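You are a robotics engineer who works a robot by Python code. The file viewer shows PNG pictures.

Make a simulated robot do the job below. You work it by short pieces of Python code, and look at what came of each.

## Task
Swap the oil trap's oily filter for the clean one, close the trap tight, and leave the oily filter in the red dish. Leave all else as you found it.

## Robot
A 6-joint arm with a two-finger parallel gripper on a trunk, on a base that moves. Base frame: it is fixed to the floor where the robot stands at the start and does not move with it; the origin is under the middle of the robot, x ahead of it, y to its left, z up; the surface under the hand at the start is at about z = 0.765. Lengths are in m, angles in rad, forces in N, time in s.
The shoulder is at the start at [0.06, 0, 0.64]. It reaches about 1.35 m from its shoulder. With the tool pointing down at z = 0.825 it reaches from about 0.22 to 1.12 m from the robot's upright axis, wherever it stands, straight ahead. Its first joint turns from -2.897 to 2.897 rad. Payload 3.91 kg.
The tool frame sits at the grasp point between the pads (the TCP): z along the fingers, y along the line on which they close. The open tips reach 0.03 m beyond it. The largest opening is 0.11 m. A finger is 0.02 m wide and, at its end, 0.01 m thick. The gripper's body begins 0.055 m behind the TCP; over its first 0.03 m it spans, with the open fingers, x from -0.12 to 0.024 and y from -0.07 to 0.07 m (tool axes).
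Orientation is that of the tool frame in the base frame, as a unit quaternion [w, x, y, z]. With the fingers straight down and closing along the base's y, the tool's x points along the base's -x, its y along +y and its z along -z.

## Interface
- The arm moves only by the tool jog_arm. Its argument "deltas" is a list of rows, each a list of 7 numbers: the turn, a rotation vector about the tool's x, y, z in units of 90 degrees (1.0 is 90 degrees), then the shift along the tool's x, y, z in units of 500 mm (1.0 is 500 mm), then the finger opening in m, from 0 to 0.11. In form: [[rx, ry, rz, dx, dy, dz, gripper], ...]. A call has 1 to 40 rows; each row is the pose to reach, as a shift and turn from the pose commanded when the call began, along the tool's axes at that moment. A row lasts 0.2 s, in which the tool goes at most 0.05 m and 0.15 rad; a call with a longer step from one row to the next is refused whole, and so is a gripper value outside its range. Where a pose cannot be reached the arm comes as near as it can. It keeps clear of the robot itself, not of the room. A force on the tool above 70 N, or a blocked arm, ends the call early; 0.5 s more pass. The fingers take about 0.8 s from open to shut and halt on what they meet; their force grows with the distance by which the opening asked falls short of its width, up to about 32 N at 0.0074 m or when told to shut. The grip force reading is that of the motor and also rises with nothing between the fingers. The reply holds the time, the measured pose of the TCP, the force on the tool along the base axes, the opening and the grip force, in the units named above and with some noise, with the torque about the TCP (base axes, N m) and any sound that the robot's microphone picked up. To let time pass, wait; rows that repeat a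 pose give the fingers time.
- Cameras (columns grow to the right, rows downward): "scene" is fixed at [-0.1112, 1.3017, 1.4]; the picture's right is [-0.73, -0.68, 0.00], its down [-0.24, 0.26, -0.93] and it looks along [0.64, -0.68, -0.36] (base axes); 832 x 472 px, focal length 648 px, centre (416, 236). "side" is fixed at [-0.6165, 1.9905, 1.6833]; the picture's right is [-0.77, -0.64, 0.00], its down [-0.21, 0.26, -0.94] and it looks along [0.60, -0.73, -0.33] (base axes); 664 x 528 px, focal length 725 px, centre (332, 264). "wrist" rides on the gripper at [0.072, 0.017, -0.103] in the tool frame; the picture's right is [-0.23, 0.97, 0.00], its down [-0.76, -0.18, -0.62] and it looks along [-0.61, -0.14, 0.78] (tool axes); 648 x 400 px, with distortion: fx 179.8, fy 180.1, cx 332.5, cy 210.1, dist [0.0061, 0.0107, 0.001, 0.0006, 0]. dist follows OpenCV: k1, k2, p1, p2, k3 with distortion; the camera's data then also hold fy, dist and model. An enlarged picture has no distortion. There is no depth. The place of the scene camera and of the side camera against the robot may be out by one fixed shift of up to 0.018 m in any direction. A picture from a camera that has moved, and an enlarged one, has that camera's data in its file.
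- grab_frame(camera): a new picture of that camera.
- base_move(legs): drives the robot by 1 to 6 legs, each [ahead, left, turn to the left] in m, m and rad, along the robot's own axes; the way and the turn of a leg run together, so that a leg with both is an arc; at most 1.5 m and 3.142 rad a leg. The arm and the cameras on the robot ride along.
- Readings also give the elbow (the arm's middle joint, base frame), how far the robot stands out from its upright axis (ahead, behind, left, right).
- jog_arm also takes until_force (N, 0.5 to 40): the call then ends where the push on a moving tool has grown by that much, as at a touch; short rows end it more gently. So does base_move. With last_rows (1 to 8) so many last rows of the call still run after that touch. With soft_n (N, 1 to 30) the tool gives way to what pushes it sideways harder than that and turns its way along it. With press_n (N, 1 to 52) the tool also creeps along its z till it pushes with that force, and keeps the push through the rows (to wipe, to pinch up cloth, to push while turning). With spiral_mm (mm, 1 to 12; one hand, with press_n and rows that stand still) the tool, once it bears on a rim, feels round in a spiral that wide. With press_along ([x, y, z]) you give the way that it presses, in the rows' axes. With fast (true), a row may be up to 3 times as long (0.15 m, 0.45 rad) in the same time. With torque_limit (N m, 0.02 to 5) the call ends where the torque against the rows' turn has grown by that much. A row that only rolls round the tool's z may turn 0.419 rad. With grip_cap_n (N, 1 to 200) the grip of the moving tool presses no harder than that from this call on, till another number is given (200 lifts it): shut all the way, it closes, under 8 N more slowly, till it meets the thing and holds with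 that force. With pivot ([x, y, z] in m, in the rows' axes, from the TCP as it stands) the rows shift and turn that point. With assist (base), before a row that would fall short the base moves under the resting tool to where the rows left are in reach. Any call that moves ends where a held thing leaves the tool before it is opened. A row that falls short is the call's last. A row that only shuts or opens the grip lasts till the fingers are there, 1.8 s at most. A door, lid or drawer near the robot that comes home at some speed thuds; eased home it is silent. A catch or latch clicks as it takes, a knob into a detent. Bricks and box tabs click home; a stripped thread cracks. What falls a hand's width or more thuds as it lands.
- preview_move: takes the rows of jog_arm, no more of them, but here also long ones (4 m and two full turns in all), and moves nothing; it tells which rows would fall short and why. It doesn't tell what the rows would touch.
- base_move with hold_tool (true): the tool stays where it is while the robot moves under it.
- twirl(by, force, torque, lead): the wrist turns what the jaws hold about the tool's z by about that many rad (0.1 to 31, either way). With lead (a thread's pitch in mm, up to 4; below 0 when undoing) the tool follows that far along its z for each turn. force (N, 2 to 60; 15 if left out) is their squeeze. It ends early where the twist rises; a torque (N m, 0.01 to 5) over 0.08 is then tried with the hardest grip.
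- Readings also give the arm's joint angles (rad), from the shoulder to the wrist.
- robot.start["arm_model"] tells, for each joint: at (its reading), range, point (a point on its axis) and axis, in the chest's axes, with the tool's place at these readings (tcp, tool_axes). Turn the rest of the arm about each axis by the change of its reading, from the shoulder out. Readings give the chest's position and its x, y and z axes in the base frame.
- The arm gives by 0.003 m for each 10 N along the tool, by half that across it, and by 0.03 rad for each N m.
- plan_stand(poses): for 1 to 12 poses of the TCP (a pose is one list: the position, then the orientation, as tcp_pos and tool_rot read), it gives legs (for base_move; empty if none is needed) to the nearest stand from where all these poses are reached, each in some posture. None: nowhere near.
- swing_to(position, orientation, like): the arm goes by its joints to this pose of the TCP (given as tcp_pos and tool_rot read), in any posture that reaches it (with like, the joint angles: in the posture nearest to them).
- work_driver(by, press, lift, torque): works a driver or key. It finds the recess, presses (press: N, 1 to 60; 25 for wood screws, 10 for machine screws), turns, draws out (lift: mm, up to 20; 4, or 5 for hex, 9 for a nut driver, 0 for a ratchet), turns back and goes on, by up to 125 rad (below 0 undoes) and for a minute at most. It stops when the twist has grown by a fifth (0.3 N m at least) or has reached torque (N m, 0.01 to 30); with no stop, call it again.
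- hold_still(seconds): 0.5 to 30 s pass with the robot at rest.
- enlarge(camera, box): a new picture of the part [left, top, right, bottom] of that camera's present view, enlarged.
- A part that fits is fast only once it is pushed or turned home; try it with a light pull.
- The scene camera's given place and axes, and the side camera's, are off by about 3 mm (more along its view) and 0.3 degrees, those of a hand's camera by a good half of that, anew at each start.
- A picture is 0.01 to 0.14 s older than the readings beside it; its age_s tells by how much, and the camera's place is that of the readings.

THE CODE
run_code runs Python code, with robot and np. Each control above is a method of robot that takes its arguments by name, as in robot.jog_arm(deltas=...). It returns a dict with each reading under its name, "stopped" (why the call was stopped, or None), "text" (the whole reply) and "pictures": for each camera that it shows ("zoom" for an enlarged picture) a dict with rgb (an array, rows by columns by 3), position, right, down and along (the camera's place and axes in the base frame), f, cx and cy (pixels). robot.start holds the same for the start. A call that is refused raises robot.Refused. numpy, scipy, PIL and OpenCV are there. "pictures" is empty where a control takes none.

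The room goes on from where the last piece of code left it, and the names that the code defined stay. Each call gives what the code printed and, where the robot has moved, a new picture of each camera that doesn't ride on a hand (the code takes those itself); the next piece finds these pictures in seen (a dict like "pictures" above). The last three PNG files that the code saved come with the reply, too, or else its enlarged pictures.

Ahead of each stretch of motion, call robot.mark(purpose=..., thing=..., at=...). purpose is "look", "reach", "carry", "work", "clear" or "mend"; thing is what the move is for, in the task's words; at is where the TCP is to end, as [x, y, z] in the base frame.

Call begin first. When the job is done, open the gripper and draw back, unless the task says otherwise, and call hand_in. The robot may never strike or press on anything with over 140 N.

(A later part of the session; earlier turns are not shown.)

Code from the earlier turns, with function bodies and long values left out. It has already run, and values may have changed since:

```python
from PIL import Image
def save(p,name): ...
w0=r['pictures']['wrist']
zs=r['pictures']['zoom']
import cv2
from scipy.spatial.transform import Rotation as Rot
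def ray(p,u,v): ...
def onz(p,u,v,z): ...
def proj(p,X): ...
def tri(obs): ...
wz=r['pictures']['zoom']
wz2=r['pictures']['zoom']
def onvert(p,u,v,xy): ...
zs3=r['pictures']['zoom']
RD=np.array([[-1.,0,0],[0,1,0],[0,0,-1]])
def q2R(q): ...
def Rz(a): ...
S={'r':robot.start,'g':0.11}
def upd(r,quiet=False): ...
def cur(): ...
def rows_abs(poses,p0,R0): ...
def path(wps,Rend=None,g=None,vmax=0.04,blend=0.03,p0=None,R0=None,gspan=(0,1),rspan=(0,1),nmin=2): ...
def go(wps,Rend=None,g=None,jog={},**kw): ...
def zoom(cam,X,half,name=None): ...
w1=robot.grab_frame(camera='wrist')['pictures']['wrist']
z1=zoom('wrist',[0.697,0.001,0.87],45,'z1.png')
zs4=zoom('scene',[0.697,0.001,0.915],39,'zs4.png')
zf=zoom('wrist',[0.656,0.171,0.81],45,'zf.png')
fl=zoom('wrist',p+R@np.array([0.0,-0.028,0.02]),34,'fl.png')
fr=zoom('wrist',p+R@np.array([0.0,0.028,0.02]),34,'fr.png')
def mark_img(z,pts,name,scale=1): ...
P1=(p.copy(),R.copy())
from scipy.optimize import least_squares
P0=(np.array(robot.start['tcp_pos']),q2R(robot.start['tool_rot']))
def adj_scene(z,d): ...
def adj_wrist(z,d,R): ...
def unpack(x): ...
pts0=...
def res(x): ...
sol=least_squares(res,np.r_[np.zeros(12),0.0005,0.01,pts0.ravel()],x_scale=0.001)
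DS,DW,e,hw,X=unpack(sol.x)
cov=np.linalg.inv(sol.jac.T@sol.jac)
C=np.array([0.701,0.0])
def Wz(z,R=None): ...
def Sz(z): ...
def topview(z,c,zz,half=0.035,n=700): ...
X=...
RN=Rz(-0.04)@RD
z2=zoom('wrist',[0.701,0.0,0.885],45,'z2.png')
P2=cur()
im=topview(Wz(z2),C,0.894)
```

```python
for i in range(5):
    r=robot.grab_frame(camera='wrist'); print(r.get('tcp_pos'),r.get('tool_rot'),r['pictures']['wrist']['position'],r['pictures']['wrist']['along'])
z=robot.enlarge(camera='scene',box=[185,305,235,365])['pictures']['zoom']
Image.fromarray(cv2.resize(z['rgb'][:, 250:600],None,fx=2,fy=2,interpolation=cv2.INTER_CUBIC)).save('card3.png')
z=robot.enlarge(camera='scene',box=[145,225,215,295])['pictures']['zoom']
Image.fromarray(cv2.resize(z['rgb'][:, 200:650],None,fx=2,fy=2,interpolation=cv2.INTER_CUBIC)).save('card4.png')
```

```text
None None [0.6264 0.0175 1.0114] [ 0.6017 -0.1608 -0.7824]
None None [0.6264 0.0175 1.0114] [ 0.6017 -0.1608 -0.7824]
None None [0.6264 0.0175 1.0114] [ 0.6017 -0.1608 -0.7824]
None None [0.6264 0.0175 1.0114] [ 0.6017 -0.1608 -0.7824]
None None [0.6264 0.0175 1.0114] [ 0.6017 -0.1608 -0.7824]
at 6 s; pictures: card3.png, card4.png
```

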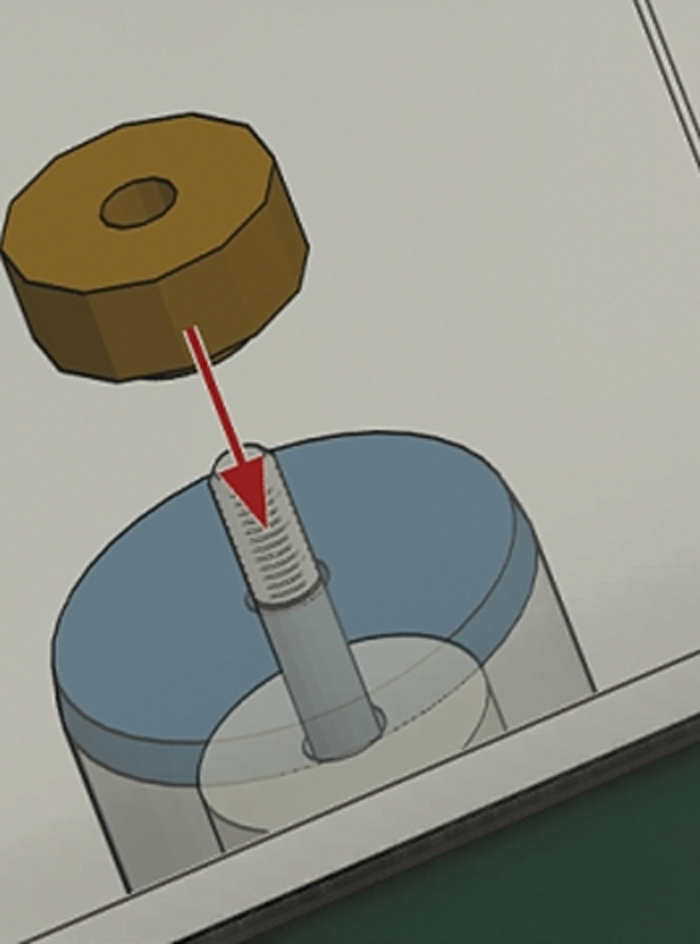

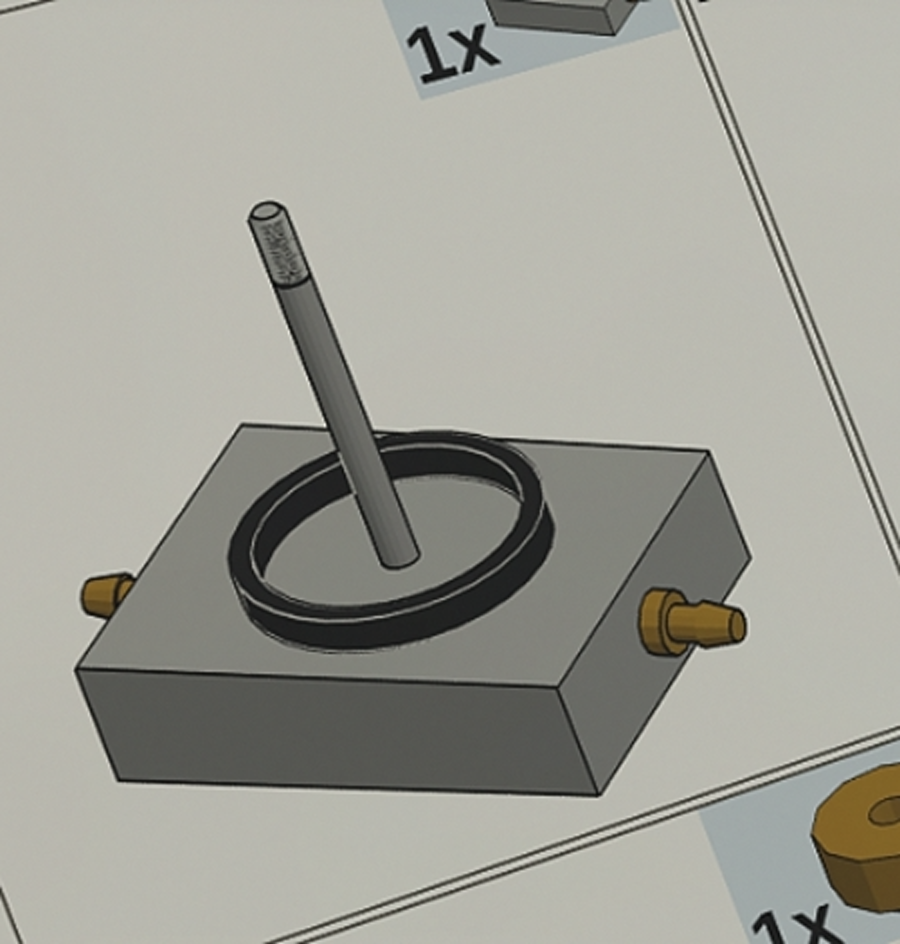

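```python
robot.mark(purpose='work',thing='nut of the oil trap',at=[0.70,0.0,0.911])
r=upd(robot.twirl(by=-12.6,force=20,torque=1.5,lead=-1.25)); S['g']=r['gripper_width']
z3=zoom('wrist',[0.70,0.0,0.885],45,'z3.png'); P3=cur()
zs6=zoom('scene',[0.701,0.0,0.86],39,'zs6.png')
im=topview(Wz(z3),C,0.8965); cv2.drawMarker(im,(350,350),(0,255,255),cv2.MARKER_CROSS,20,1); Image.fromarray(im).save('top.png')
```

```text
t 65.4 pos [ 0.7013 -0.0005  0.9103] rv [ 0.008 -0.01   0.002] F [-0.3, 0.1, 0.2] T [-0.01, -0.02, -0.03] w 0.0481 gf 0.0 q7 -0.01 stopped None
    ['mean force: [-0.43, -0.23, -0.06]', 'fingers rolled: -12.601', 'strokes: 6']
at 65 s; pictures: scene, side, z3.png, zs6.png, top.png
```

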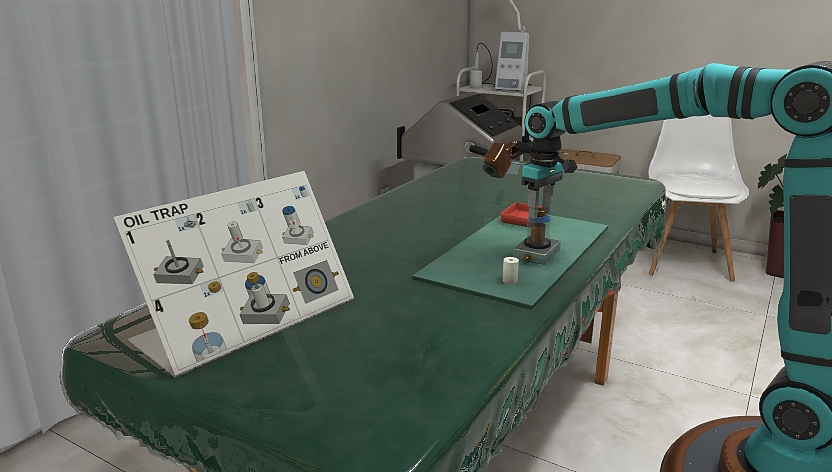

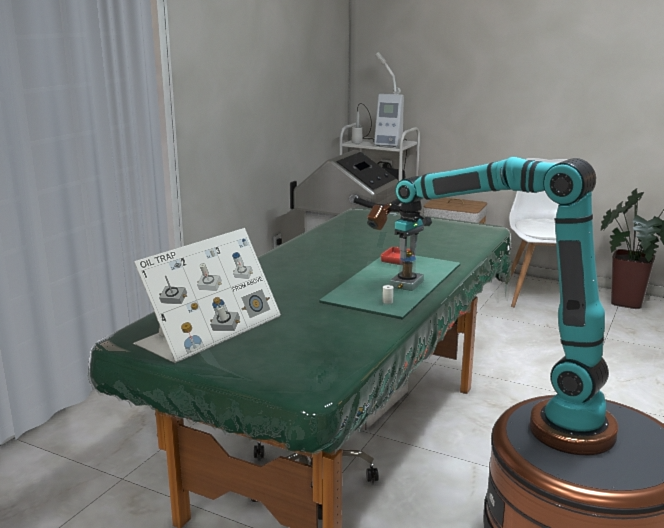

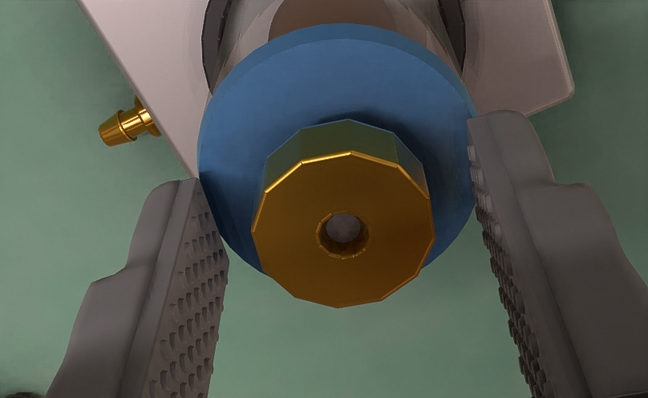

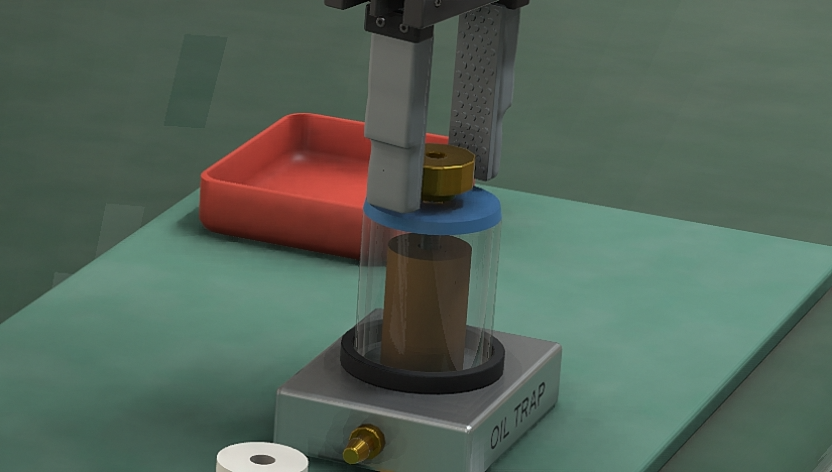

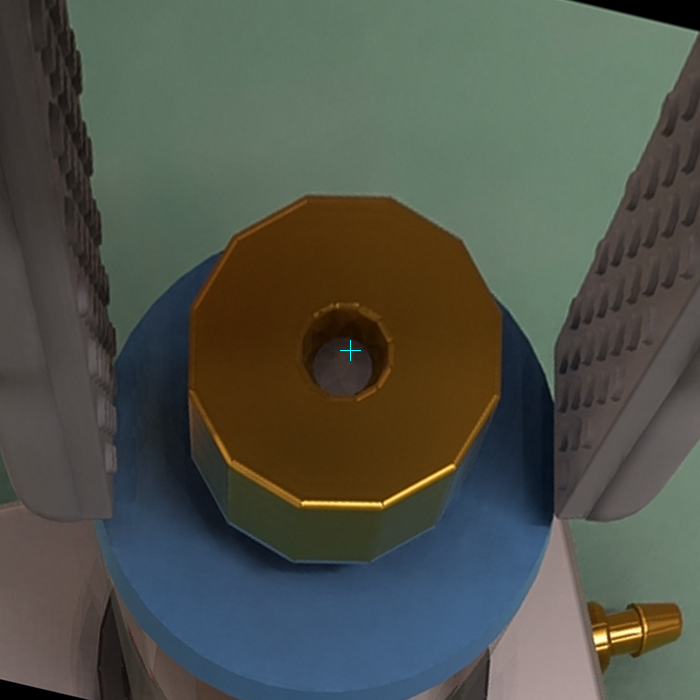

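```python
robot.mark(purpose='work',thing='nut of the oil trap',at=[0.701,0.0,0.917])
r=upd(robot.twirl(by=-31,force=20,torque=1.5,lead=-1.25)); S['g']=r['gripper_width']
z4=zoom('wrist',[0.70,0.0,0.89],45,'z4.png'); P4=cur()
zs7=zoom('scene',[0.701,0.0,0.86],39,'zs7.png')
```

```text
t 126.5 pos [ 0.6994 -0.0003  0.9152] rv [-0.0027 -0.0109  2.6215] F [-0.1, -0.4, 0.2] T [0.01, 0.02, -0.01] w 0.0481 gf 0.2 q7 -2.628 stopped None
    ['mean force: [0.53, 0.23, -0.03]', 'fingers rolled: -15.184', 'strokes: 6']
at 127 s; pictures: scene, side, z4.png, zs7.png
```

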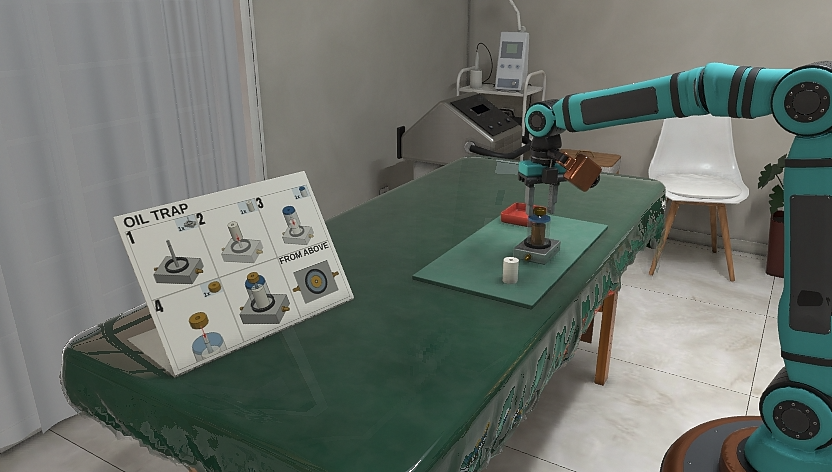

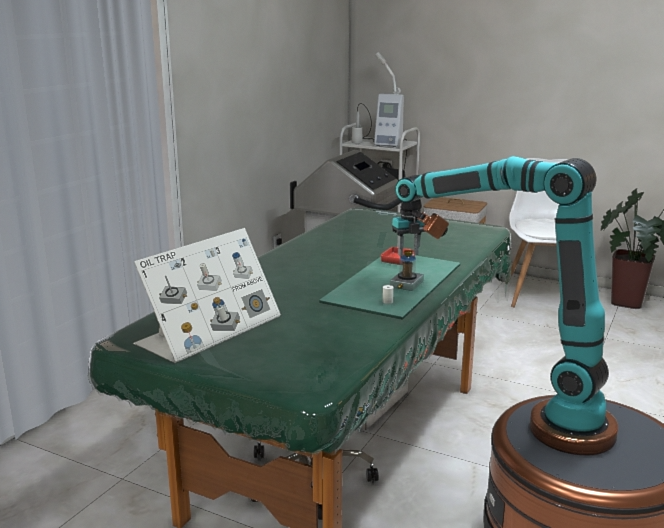

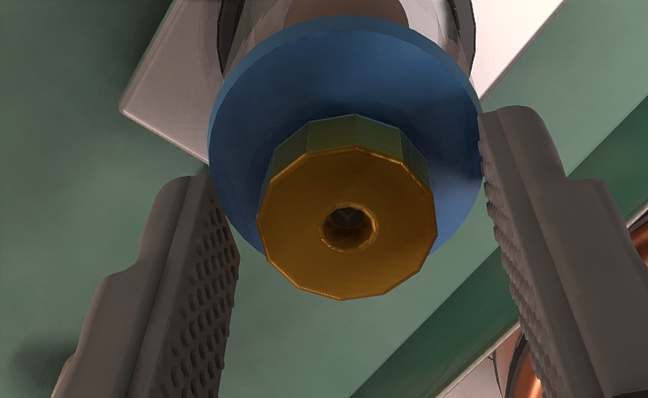

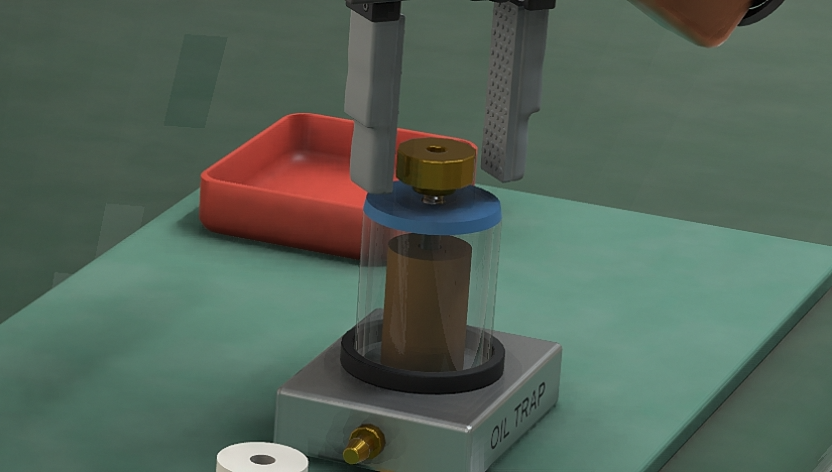

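```python
print(r['text'])
print(onvert(Sz(zs7),436,149,C), onvert(Sz(zs6),437,156,C), onvert(Sz(zs4),417,288,C))
print(tri([(Wz(z4),348,226),(Sz(zs7),436,149)]))
for zz in (0.899,0.900): print(onz(Wz(z4),348,226,zz))
im=topview(Wz(z4),C,0.8995); cv2.drawMarker(im,(350,350),(0,255,255),cv2.MARKER_CROSS,20,1); Image.fromarray(im).save('top.png')
```

```text
time: 126.5
tcp_pos: [0.6994, -0.0003, 0.9152]
tool_rot: [-0.004, 0.966, -0.257, 0.001]
force: [-0.1, -0.4, 0.2]
mean force: [0.53, 0.23, -0.03]
wrist_torque: [0.01, 0.02, -0.01]
gripper_width: 0.0481
gripper_force: 0.2
joint angles: [0.003, 0.084, 0.0, 1.761, 0.009, 1.29, -2.628]
elbow: [0.1595, -0.0016, 1.231]
robot x, y, heading: [0.0007, -0.0015, 0.004]
stands out: [0.779, 0.305, 0.305, 0.305]
chest position: [0.0621, -0.001, 0.6381]
chest axes: [[1.0, 0.0, -0.0034], [0.0, 1.0, 0.0], [0.0034, 0.0, 1.0]]
fingers rolled: -15.184
strokes: 6
(array([0.7012, 0.0001, 0.8993]), np.float64(1.6216632318293758)) (array([ 0.7007, -0.0002,  0.8964]), np.float64(1.6225872002265063)) (array([0.7012, 0.0001, 0.8942]), np.float64(1.6232727335388606))
(array([ 0.6999, -0.0006,  0.8996]), [np.float64(0.0014959539971509657), np.float64(0.001495953997151087)])
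[ 0.6983 -0.0011  0.899 ]
[ 0.6988 -0.0016  0.9   ]
at 127 s; pictures: top.png
```

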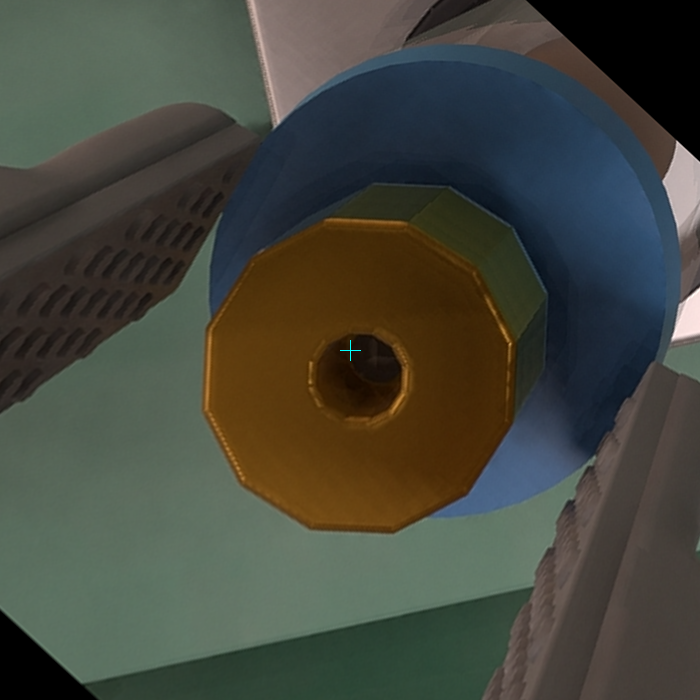

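```python
robot.mark(purpose='work',thing='nut of the oil trap',at=[0.701,0.0,0.921])
tot=27.8
for i in range(2):
    r=upd(robot.twirl(by=-31,force=20,torque=1.5,lead=-1.25)); S['g']=r['gripper_width']
    tot+=-r['fingers rolled']
    zs7=zoom('scene',[0.701,0.0,0.87],39,'zs7.png')
    if r['gripper_width']<0.036 or r['stopped'] or len(r['text'].split('\n'))>17: break
print(tot)
z4=zoom('wrist',[0.70,0.0,0.90],45,'z4.png'); P4=cur()
```

```text
t 142.6 pos [ 0.6998 -0.0008  0.9203] rv [ 0.0081 -0.0108  2.6196] F [-0.1, 0.5, -0.9] T [0.01, -0.02, -0.03] w 0.0312 gf 17.3 q7 -2.625 stopped it has come off its thread and is still held
    ['fingers rolled: -3.142', 'strokes: 2', 'stopped: it has come off its thread and is still held']
30.942
at 143 s; pictures: scene, side, zs7.png, z4.png
```

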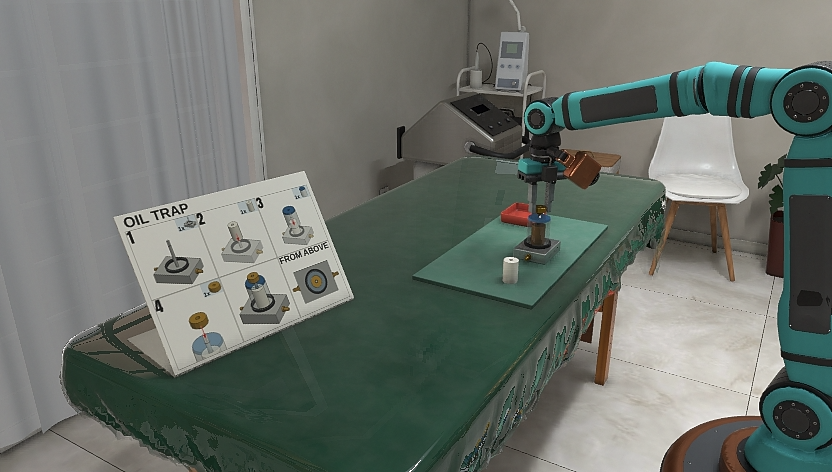

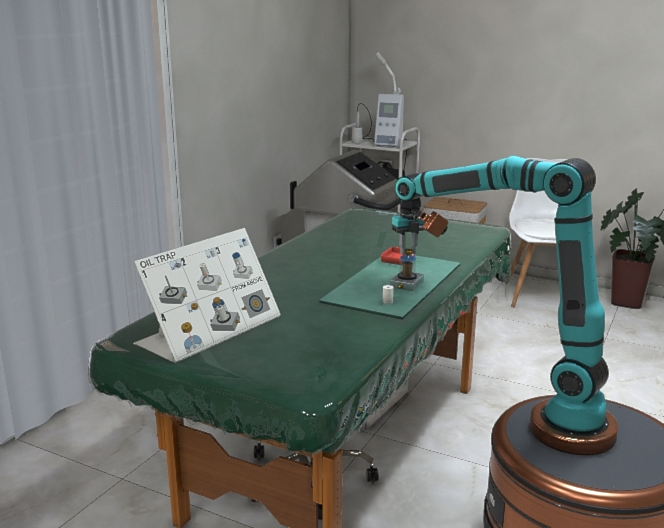

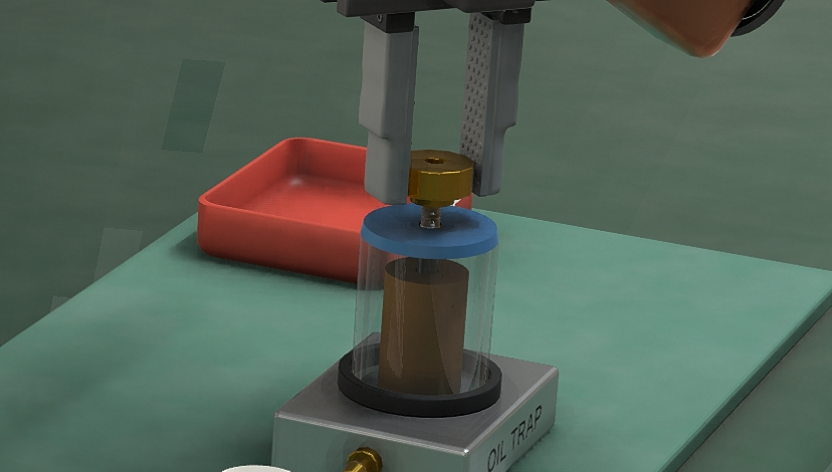

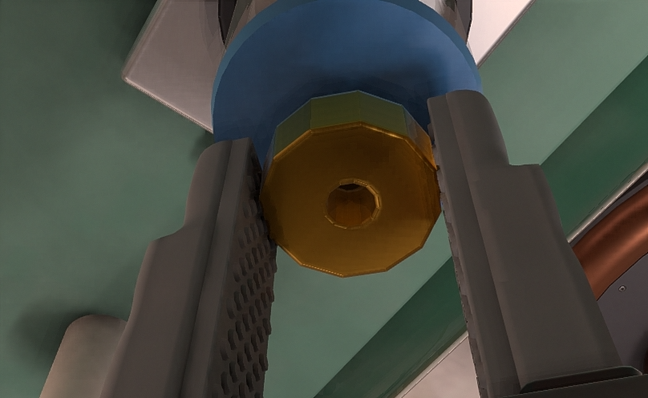

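```python
print(onvert(Sz(zs7),434,160,C))
p,R=cur(); NUT=np.array([0.75,0.14])
YAW=2.62; RH=Rz(YAW)@RD
S['g']=0.0255
robot.mark(purpose='carry',thing='nut of the oil trap',at=[0.75,0.14,0.811])
go([[p[0],p[1],0.965],[NUT[0],NUT[1],0.955],[NUT[0],NUT[1],0.822]],RH,vmax=0.022,blend=[0.02,0.04],rspan=(0.2,0.8))
zs8=zoom('scene',[0.73,0.07,0.83],50,'zs8.png')
z5=zoom('wrist',[0.75,0.14,0.80],45,'z5.png')
```

```text
(array([0.7011, 0.0001, 0.9051]), np.float64(1.619878948560742))
t 146.5 pos [0.7501 0.1411 0.8218] rv [-0.0027  0.0027  2.6196] F [-0.4, 0.1, -0.5] T [-0.05, -0.01, 0.02] w 0.0312 gf 17.9 q7 -2.417 stopped None
    ["joints allow a turn about the tool's z of: [5.411, -0.524]"]
at 147 s; pictures: scene, side, zs8.png, z5.png
```

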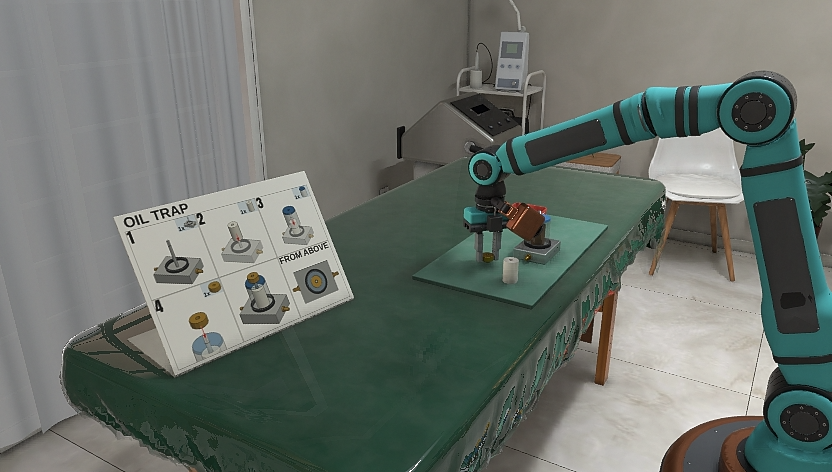

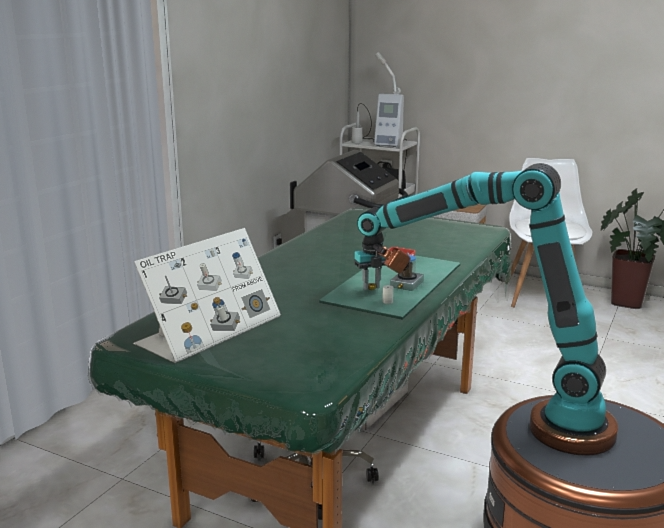

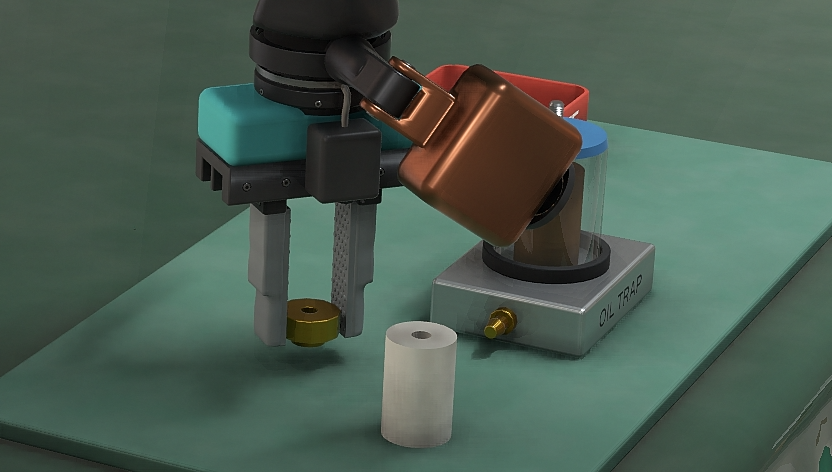

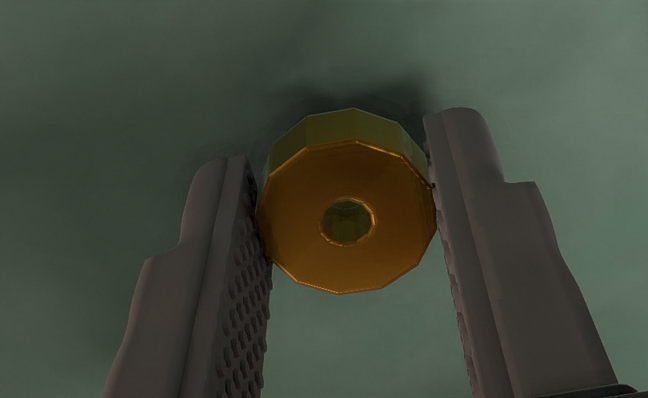

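```python
def touch(dz,step=0.003,F=3,g=None,**kw):
    p,R=cur(); n=int(np.ceil(abs(dz)/step)); g=S['g'] if g is None else g
    poses=[(p+np.array([0,0,dz*k/n]),R,g) for k in range(1,n+1)]
    return upd(robot.jog_arm(deltas=rows_abs(poses,p,R),until_force=F,**kw))
r=touch(-0.015,0.002,2.5)
zs8=zoom('scene',[0.75,0.14,0.80],39,'zs8.png')
```

```text
t 148.8 pos [0.7496 0.141  0.811 ] rv [-0.0027  0.0027  2.6196] F [-0.2, 1.1, 1.9] T [0.02, 0.01, 0.02] w 0.0312 gf 17.7 q7 -2.417 stopped stopped in row 8: the force on the tool changed by as much as was asked; the commanded pose now lies on the row's line, as far along as the tool got
    ["joints allow a turn about the tool's z of: [5.411, -0.524]", "stopped in row 8: the force on the tool changed by as much as was asked; the commanded pose now lies on the row's line, as far along as the tool got"]
at 149 s; pictures: scene, side, zs8.png
```

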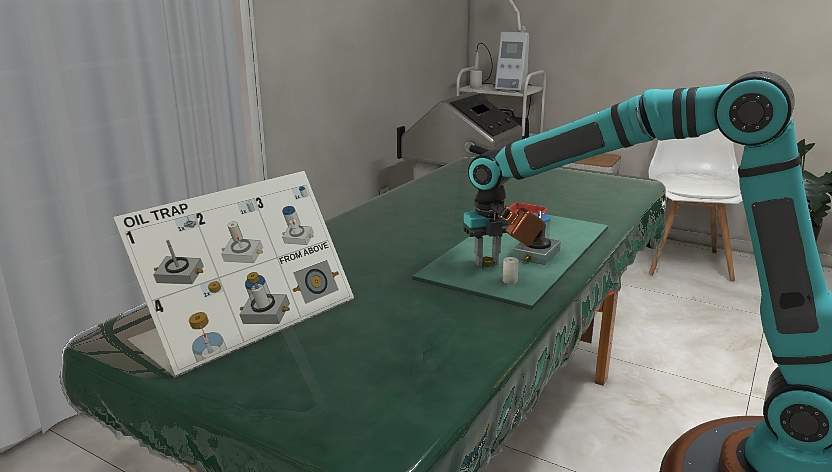

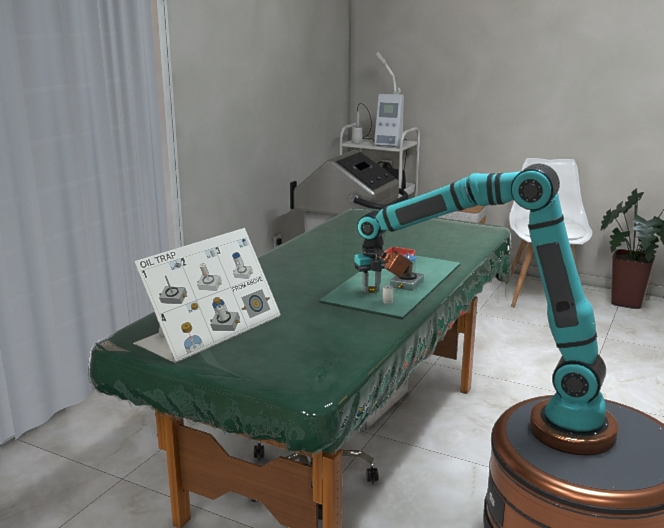

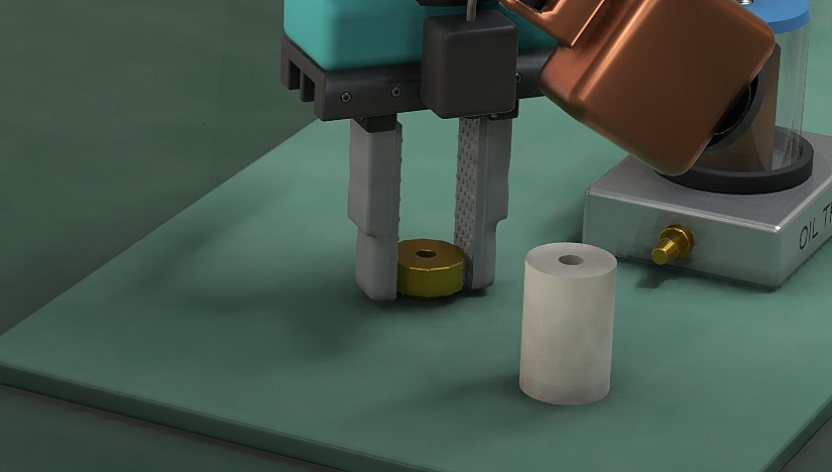

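```python
def grip(g,n=1,**kw):
    r=robot.jog_arm(deltas=[[0,0,0,0,0,0,g]]*n,**kw); S['g']=g; return upd(r)
PN=cur()
robot.mark(purpose='clear',thing='nut of the oil trap',at=[0.75,0.141,0.86])
grip(0.046)
robot.mark(purpose='reach',thing='bowl of the oil trap',at=[0.7005,0.0,0.88])
p,R=cur()
go([[p[0],p[1],0.965],[0.7005,0.0,0.965],[0.7005,0.0,0.88]],RH,0.075,vmax=0.035,blend=[0.04,0.03],gspan=(0.1,0.5))
z6=zoom('wrist',[0.70,0.0,0.875],60,'z6.png'); P6=cur()
zs9=zoom('scene',[0.725,0.07,0.83],50,'zs9.png')
im=topview(Wz(z6),C,0.8755); cv2.drawMarker(im,(350,350),(0,255,255),cv2.MARKER_CROSS,20,1); Image.fromarray(im).save('top.png')
```

```text
t 149.3 pos [0.7497 0.1407 0.8105] rv [0.     0.0054 2.6196] F [0.7, -0.3, 0.0] T [-0.03, 0.03, 0.0] w 0.0463 gf 0.0 q7 -2.417 stopped None
    ['mean force: [0.08, 0.14, 0.6]', "joints allow a turn about the tool's z of: [5.411, -0.524]"]
t 152.4 pos [ 0.7019 -0.003   0.8798] rv [ 0.     -0.0027  2.6196] F [-0.6, 0.2, 0.8] T [0.01, 0.0, -0.02] w 0.0753 gf 0.1 q7 -2.625 stopped None
    ["joints allow a turn about the tool's z of: [5.585, -0.349]"]
at 152 s; pictures: scene, side, z6.png, zs9.png, top.png
```

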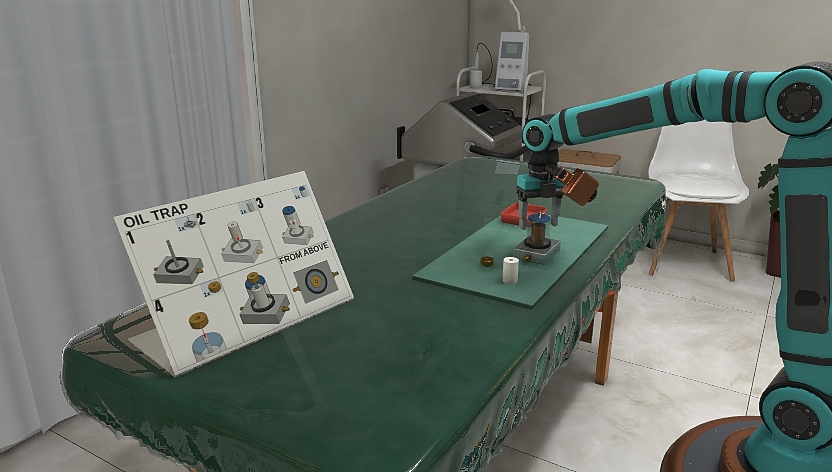

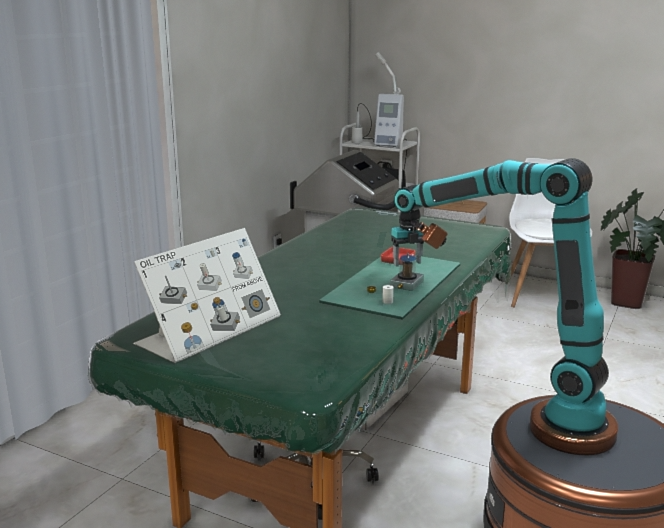

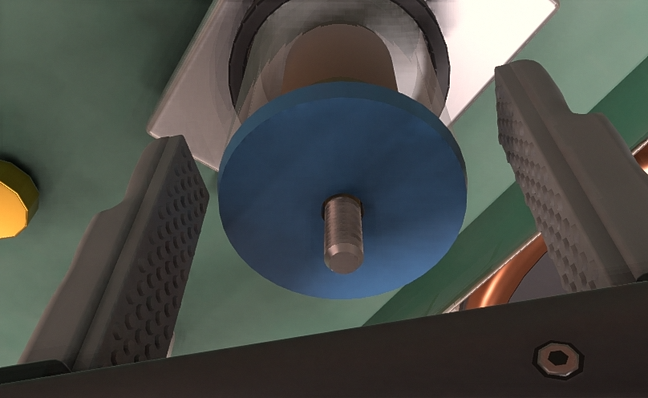

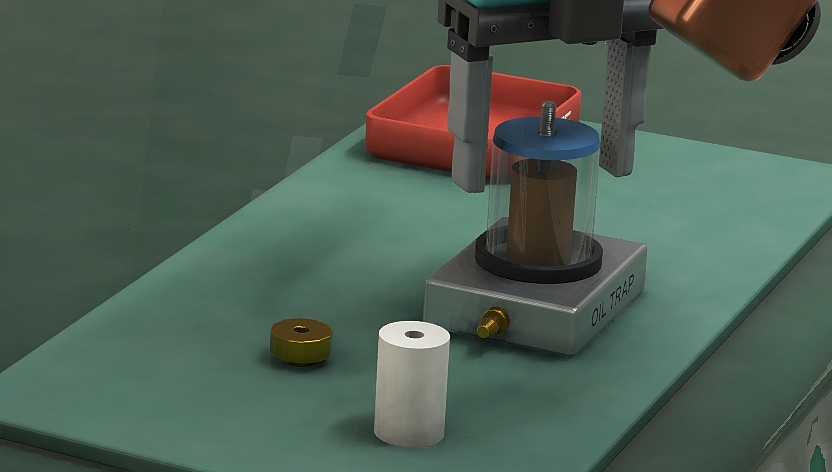

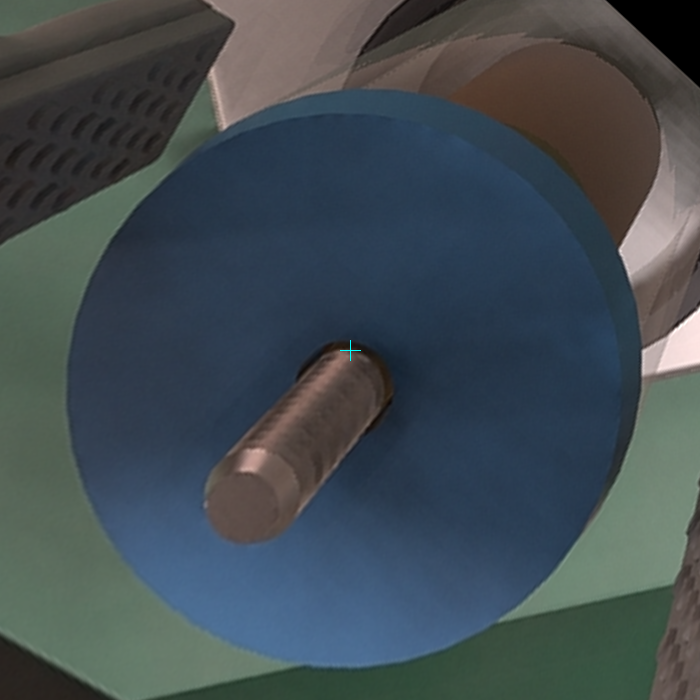

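```python
from scipy.ndimage import map_coordinates, gaussian_filter
def toolcam(z,P=None):
    # camera expressed in the tool frame (independent of the arm's readings)
    q=dict(z); Q=Rot.from_rotvec(DW[3:6]).as_matrix()
    q['position']=TC['position']+DW[:3]
    for k in('right','down','along'): q[k]=Q@TC[k]
    return q
acc={k:[] for k in('position','right','down','along')}
for z,(p,R) in [(w0,P0),(z1,P1),(z2,P2),(z3,P3),(z6,P6)]:
    acc['position'].append(R.T@(np.array(z['position'])-p))
    for k in('right','down','along'): acc[k].append(R.T@np.array(z[k]))
TC={k:np.mean(v,0) for k,v in acc.items()}; print(np.array(acc['position']),TC)
def fitcirc(cam,c0,rad,arcs=((0,360),),fixz=False,freer=False,win=8,name=None,it=3):
    im=gaussian_filter(cam['rgb'].astype(float),(0.7,0.7,0)); c=np.array(c0,float)
    th=np.radians(np.concatenate([np.arange(a,b,3) for a,b in arcs]))
    U=np.stack([np.cos(th),np.sin(th),0*th],1)
    for i in range(it):
        uv=proj(cam,c+rad*U); n=proj(cam,c+rad*1.02*U)-uv; n/=np.linalg.norm(n,axis=1)[:,None]
        s=np.arange(-win,win+.01,0.25); pts=uv[:,None]+s[None,:,None]*n[:,None]
        val=np.stack([map_coordinates(im[...,k],[pts[...,1],pts[...,0]],order=1,mode='nearest') for k in range(3)],-1)
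        gr=np.linalg.norm(np.gradient(val,axis=1),axis=2); E=pts[np.arange(len(th)),gr.argmax(1)]
        def f(x):
            cc=np.array([x[0],x[1],c[2] if fixz else x[2]]); rr=x[3] if freer else rad
            return np.array([(np.linalg.norm((onz(cam,*e,cc[2])-cc)[:2])-rr)*1000 for e in E])
        so=least_squares(f,[*c,rad],loss='soft_l1',f_scale=0.1,x_scale=0.001)
        c=np.array([so.x[0],so.x[1],c[2] if fixz else so.x[2]]); rad=so.x[3] if freer else rad; win=max(2,win/2)
    if name: mark_img(cam,proj(cam,c+rad*U),name)
    return c,rad,float(np.median(np.abs(so.fun)))
tc=toolcam(z6)
c0=onz(tc,342,204,0.004); print(c0)
print(fitcirc(tc,c0,0.0275,arcs=((80,280),),name='fit.png'))
print('stud top',[onz(tc,343,259,z) for z in(-0.012,-0.013,-0.014,-0.015)])
tc1=toolcam(z1); print(fitcirc(tc1,onz(tc1,334,222,0.0875),0.0275,arcs=((80,140),(220,280)),name='fit1.png'))
print(onvert(Sz(zs9),549,103,C))
```

```text
[[ 0.0726  0.0165 -0.1022]
 [ 0.073   0.0159 -0.1022]
 [ 0.0735  0.0152 -0.1037]
 [ 0.0737  0.0165 -0.1039]
 [ 0.0721  0.0168 -0.1037]] {'position': array([ 0.073 ,  0.0162, -0.1032]), 'right': array([-0.226 ,  0.9742, -0.0006]), 'down': array([-0.7615, -0.177 , -0.6235]), 'along': array([-0.6075, -0.1404,  0.7819])}
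[-0.0029 -0.0006  0.004 ]
(array([-0.0045, -0.0009,  0.0036]), 0.0275, 0.049349039473168405)
stud top [array([-0.005 , -0.0012, -0.012 ]), array([-0.0041, -0.001 , -0.013 ]), array([-0.0033, -0.0008, -0.014 ]), array([-0.0024, -0.0007, -0.015 ])]
(array([-0.0061, -0.0029,  0.0868]), 0.0275, 0.11132416769615502)
(array([ 0.7009, -0.0001,  0.8939]), np.float64(1.6233512367802625))
at 152 s; pictures: fit.png, fit1.png
```

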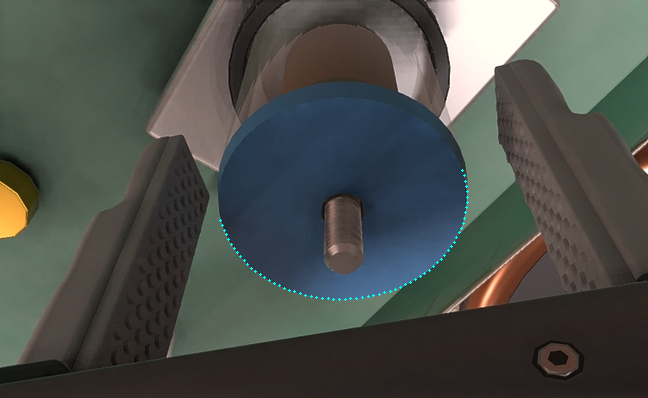

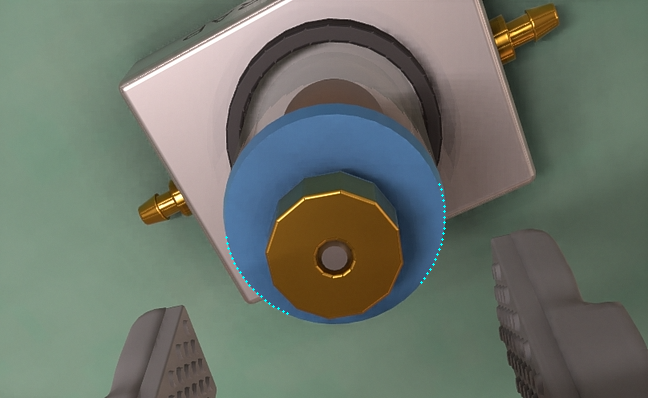

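```python
obsF=[(fl,1,-1,.0548,(325,106)),(fl,-1,-1,.0548,(369,217)),(fr,1,1,.0548,(326,99)),(wz2,1,1,.11,(203,212)),
(z6,1,-1,.075,(183,135)),(z6,-1,-1,.075,(209,197)),(z6,1,1,.075,(496,67)),(z2,1,-1,.042,(201,157)),(z2,1,1,.042,(439,105)),
(z3,1,-1,.0481,(197,178)),(z3,1,1,.0481,(468,119)),(z5,1,-1,.0312,(244,155)),(z5,1,1,.0312,(423,116))]
DW0=DW.copy()
def resw(x):
    global DW
    DW=x[:6]; out=[]
    for z,sx,sy,w,uv in obsF: out.extend((proj(toolcam(z),[sx*x[7],sy*(w/2+x[6]),0.03])[0]-uv)/1.3)
    out.extend(x[:3]/0.002);out.extend(x[3:6]/0.003);out.append((x[7]-0.0097)/0.0005)
    return np.array(out)
so=least_squares(resw,np.r_[DW0,0.001,0.0097],x_scale=0.001); DW=so.x[:6].copy(); print(so.x,np.round(so.fun,1)); print(toolcam(z6)['position'])
tc=toolcam(z6); cb,_,e=fitcirc(tc,onz(tc,342,204,0.004),0.0275,arcs=((80,280),)); print('lid',cb,e)
print('stud',onz(tc,343,259,cb[2]-0.0183))
tc=toolcam(z5); print('held nut',onz(tc,348,221,0.0152))
p,R=cur(); print(R@cb, p+R@cb)
def camtcp(z,R): return np.array(z['position'])-R@TC['position']
print(camtcp(z6,R))
for sx,sy in((1,1),(-1,1),(1,-1),(-1,-1)): print(sx,sy,proj(Sz(zs9),camtcp(z6,R)+R@np.array([sx*.0097,sy*(.0375+.001),.03])))
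im=cv2.resize(zs9['rgb'][90:210,440:650],None,fx=5,fy=5,interpolation=cv2.INTER_CUBIC); Image.fromarray(im).save('crop.png')
```

```text
[ 0.0003 -0.0022  0.0011 -0.0003  0.0002  0.003   0.0011  0.0097] [ 0.1 -0.1 -0.3  0.2 -0.   0.5  0.2  0.3 -0.7 -0.4  0.3 -0.3 -1.  -0.1
  0.1 -0.3  0.1  0.1 -0.3 -0.4 -0.3 -0.   0.4 -0.   1.   0.1  0.1 -1.1
  0.6 -0.1  0.1  1.   0.1]
[ 0.0732  0.014  -0.102 ]
lid [-0.0045 -0.0012  0.0051] 0.014572935757302397
stud [-0.0028 -0.001  -0.0132]
held nut [0.0006 0.0005 0.0152]
[-0.0033  0.0033 -0.0051] [0.6986 0.0003 0.8747]
[ 0.7009 -0.0031  0.8803]
1 1 [[603.4585 166.8206]]
-1 1 [[620.9321 178.7487]]
1 -1 [[472.1421 180.9608]]
-1 -1 [[488.4143 193.1996]]
at 152 s; pictures: crop.png
```

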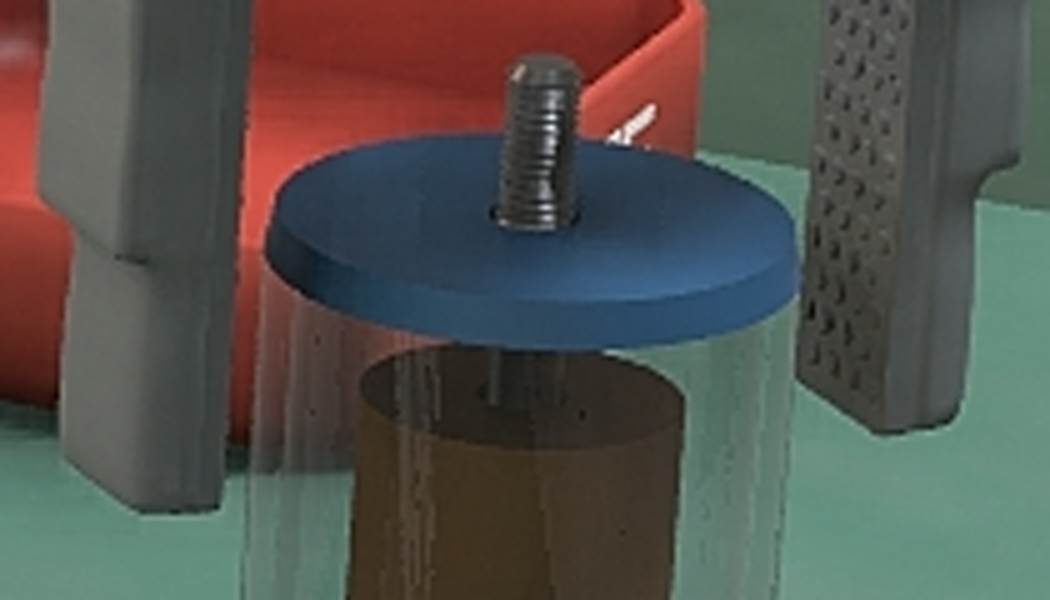

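```python
robot.mark(purpose='reach',thing='bowl of the oil trap',at=[0.699,0.0,0.88])
d=np.array([-0.004,-0.0012,0])/0.5
r=upd(robot.jog_arm(deltas=[[0,0,0,*(d*0.6),0.069],[0,0,0,*d,0.063],[0,0,0,*d,0.0505],[0,0,0,*d,0.0505]])); S['g']=0.0505
z7=zoom('wrist',[0.70,0.0,0.875],60,'z7.png'); P7=cur()
tc=toolcam(z7); cb,_,e=fitcirc(tc,[0,0,0.005],0.0275,arcs=((125,235),),name='fit.png'); print('lid',cb,e)
```

```text
t 153.7 pos [0.6987 0.0011 0.8793] rv [0.     0.0027 2.6196] F [-0.5, -2.4, 0.4] T [0.01, -0.03, -0.04] w 0.0553 gf 19.4 q7 -2.618 stopped None
    ['mean force: [0.49, -0.58, 0.58]', "joints allow a turn about the tool's z of: [5.585, -0.349]"]
lid [ 0.0002 -0.0002  0.004 ] 0.02894706650984416
at 154 s; pictures: scene, side, z7.png, fit.png
```

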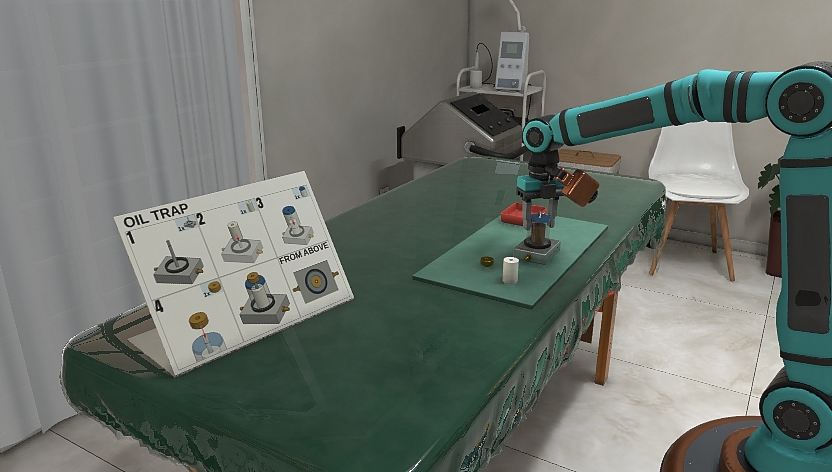

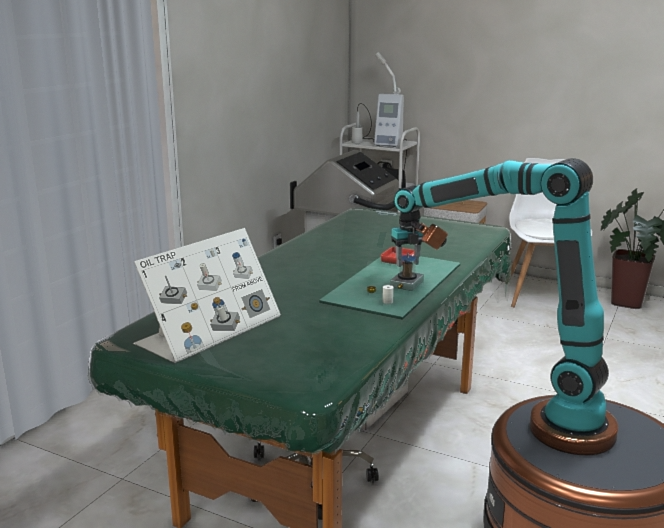

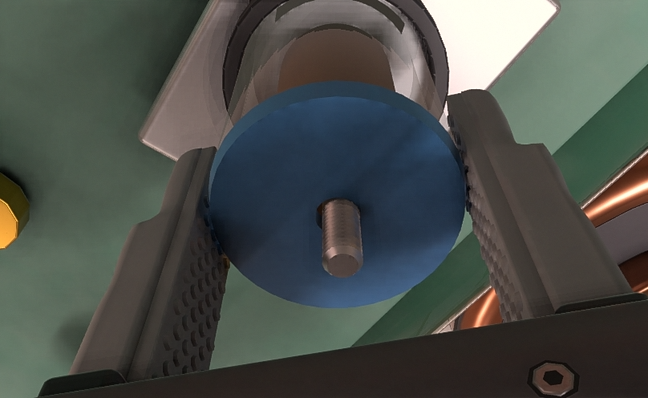

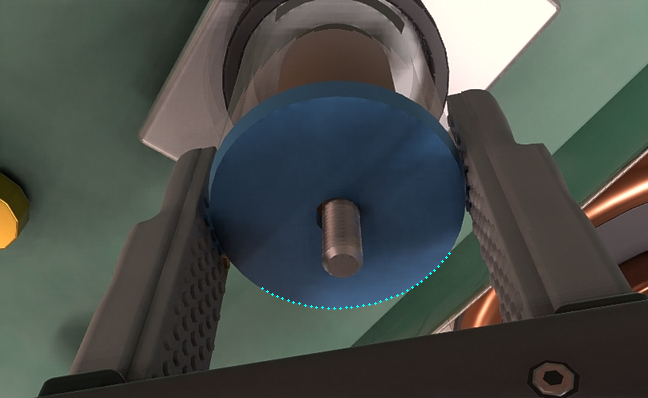

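```python
BOWL=np.array([0.725,-0.15])
robot.mark(purpose='carry',thing='bowl of the oil trap',at=[0.725,-0.15,0.852])
r=touch(0.03,0.005,10)
zs9=zoom('scene',[0.70,0.0,0.86],45,'zs9.png')
```

```text
t 155.7 pos [0.6993 0.0019 0.9092] rv [0.0027 0.     2.6196] F [-0.4, 0.6, -0.7] T [0.02, 0.03, -0.02] w 0.0553 gf 19.2 q7 -2.616 stopped None
    ["joints allow a turn about the tool's z of: [5.585, -0.349]"]
at 156 s; pictures: scene, side, zs9.png
```

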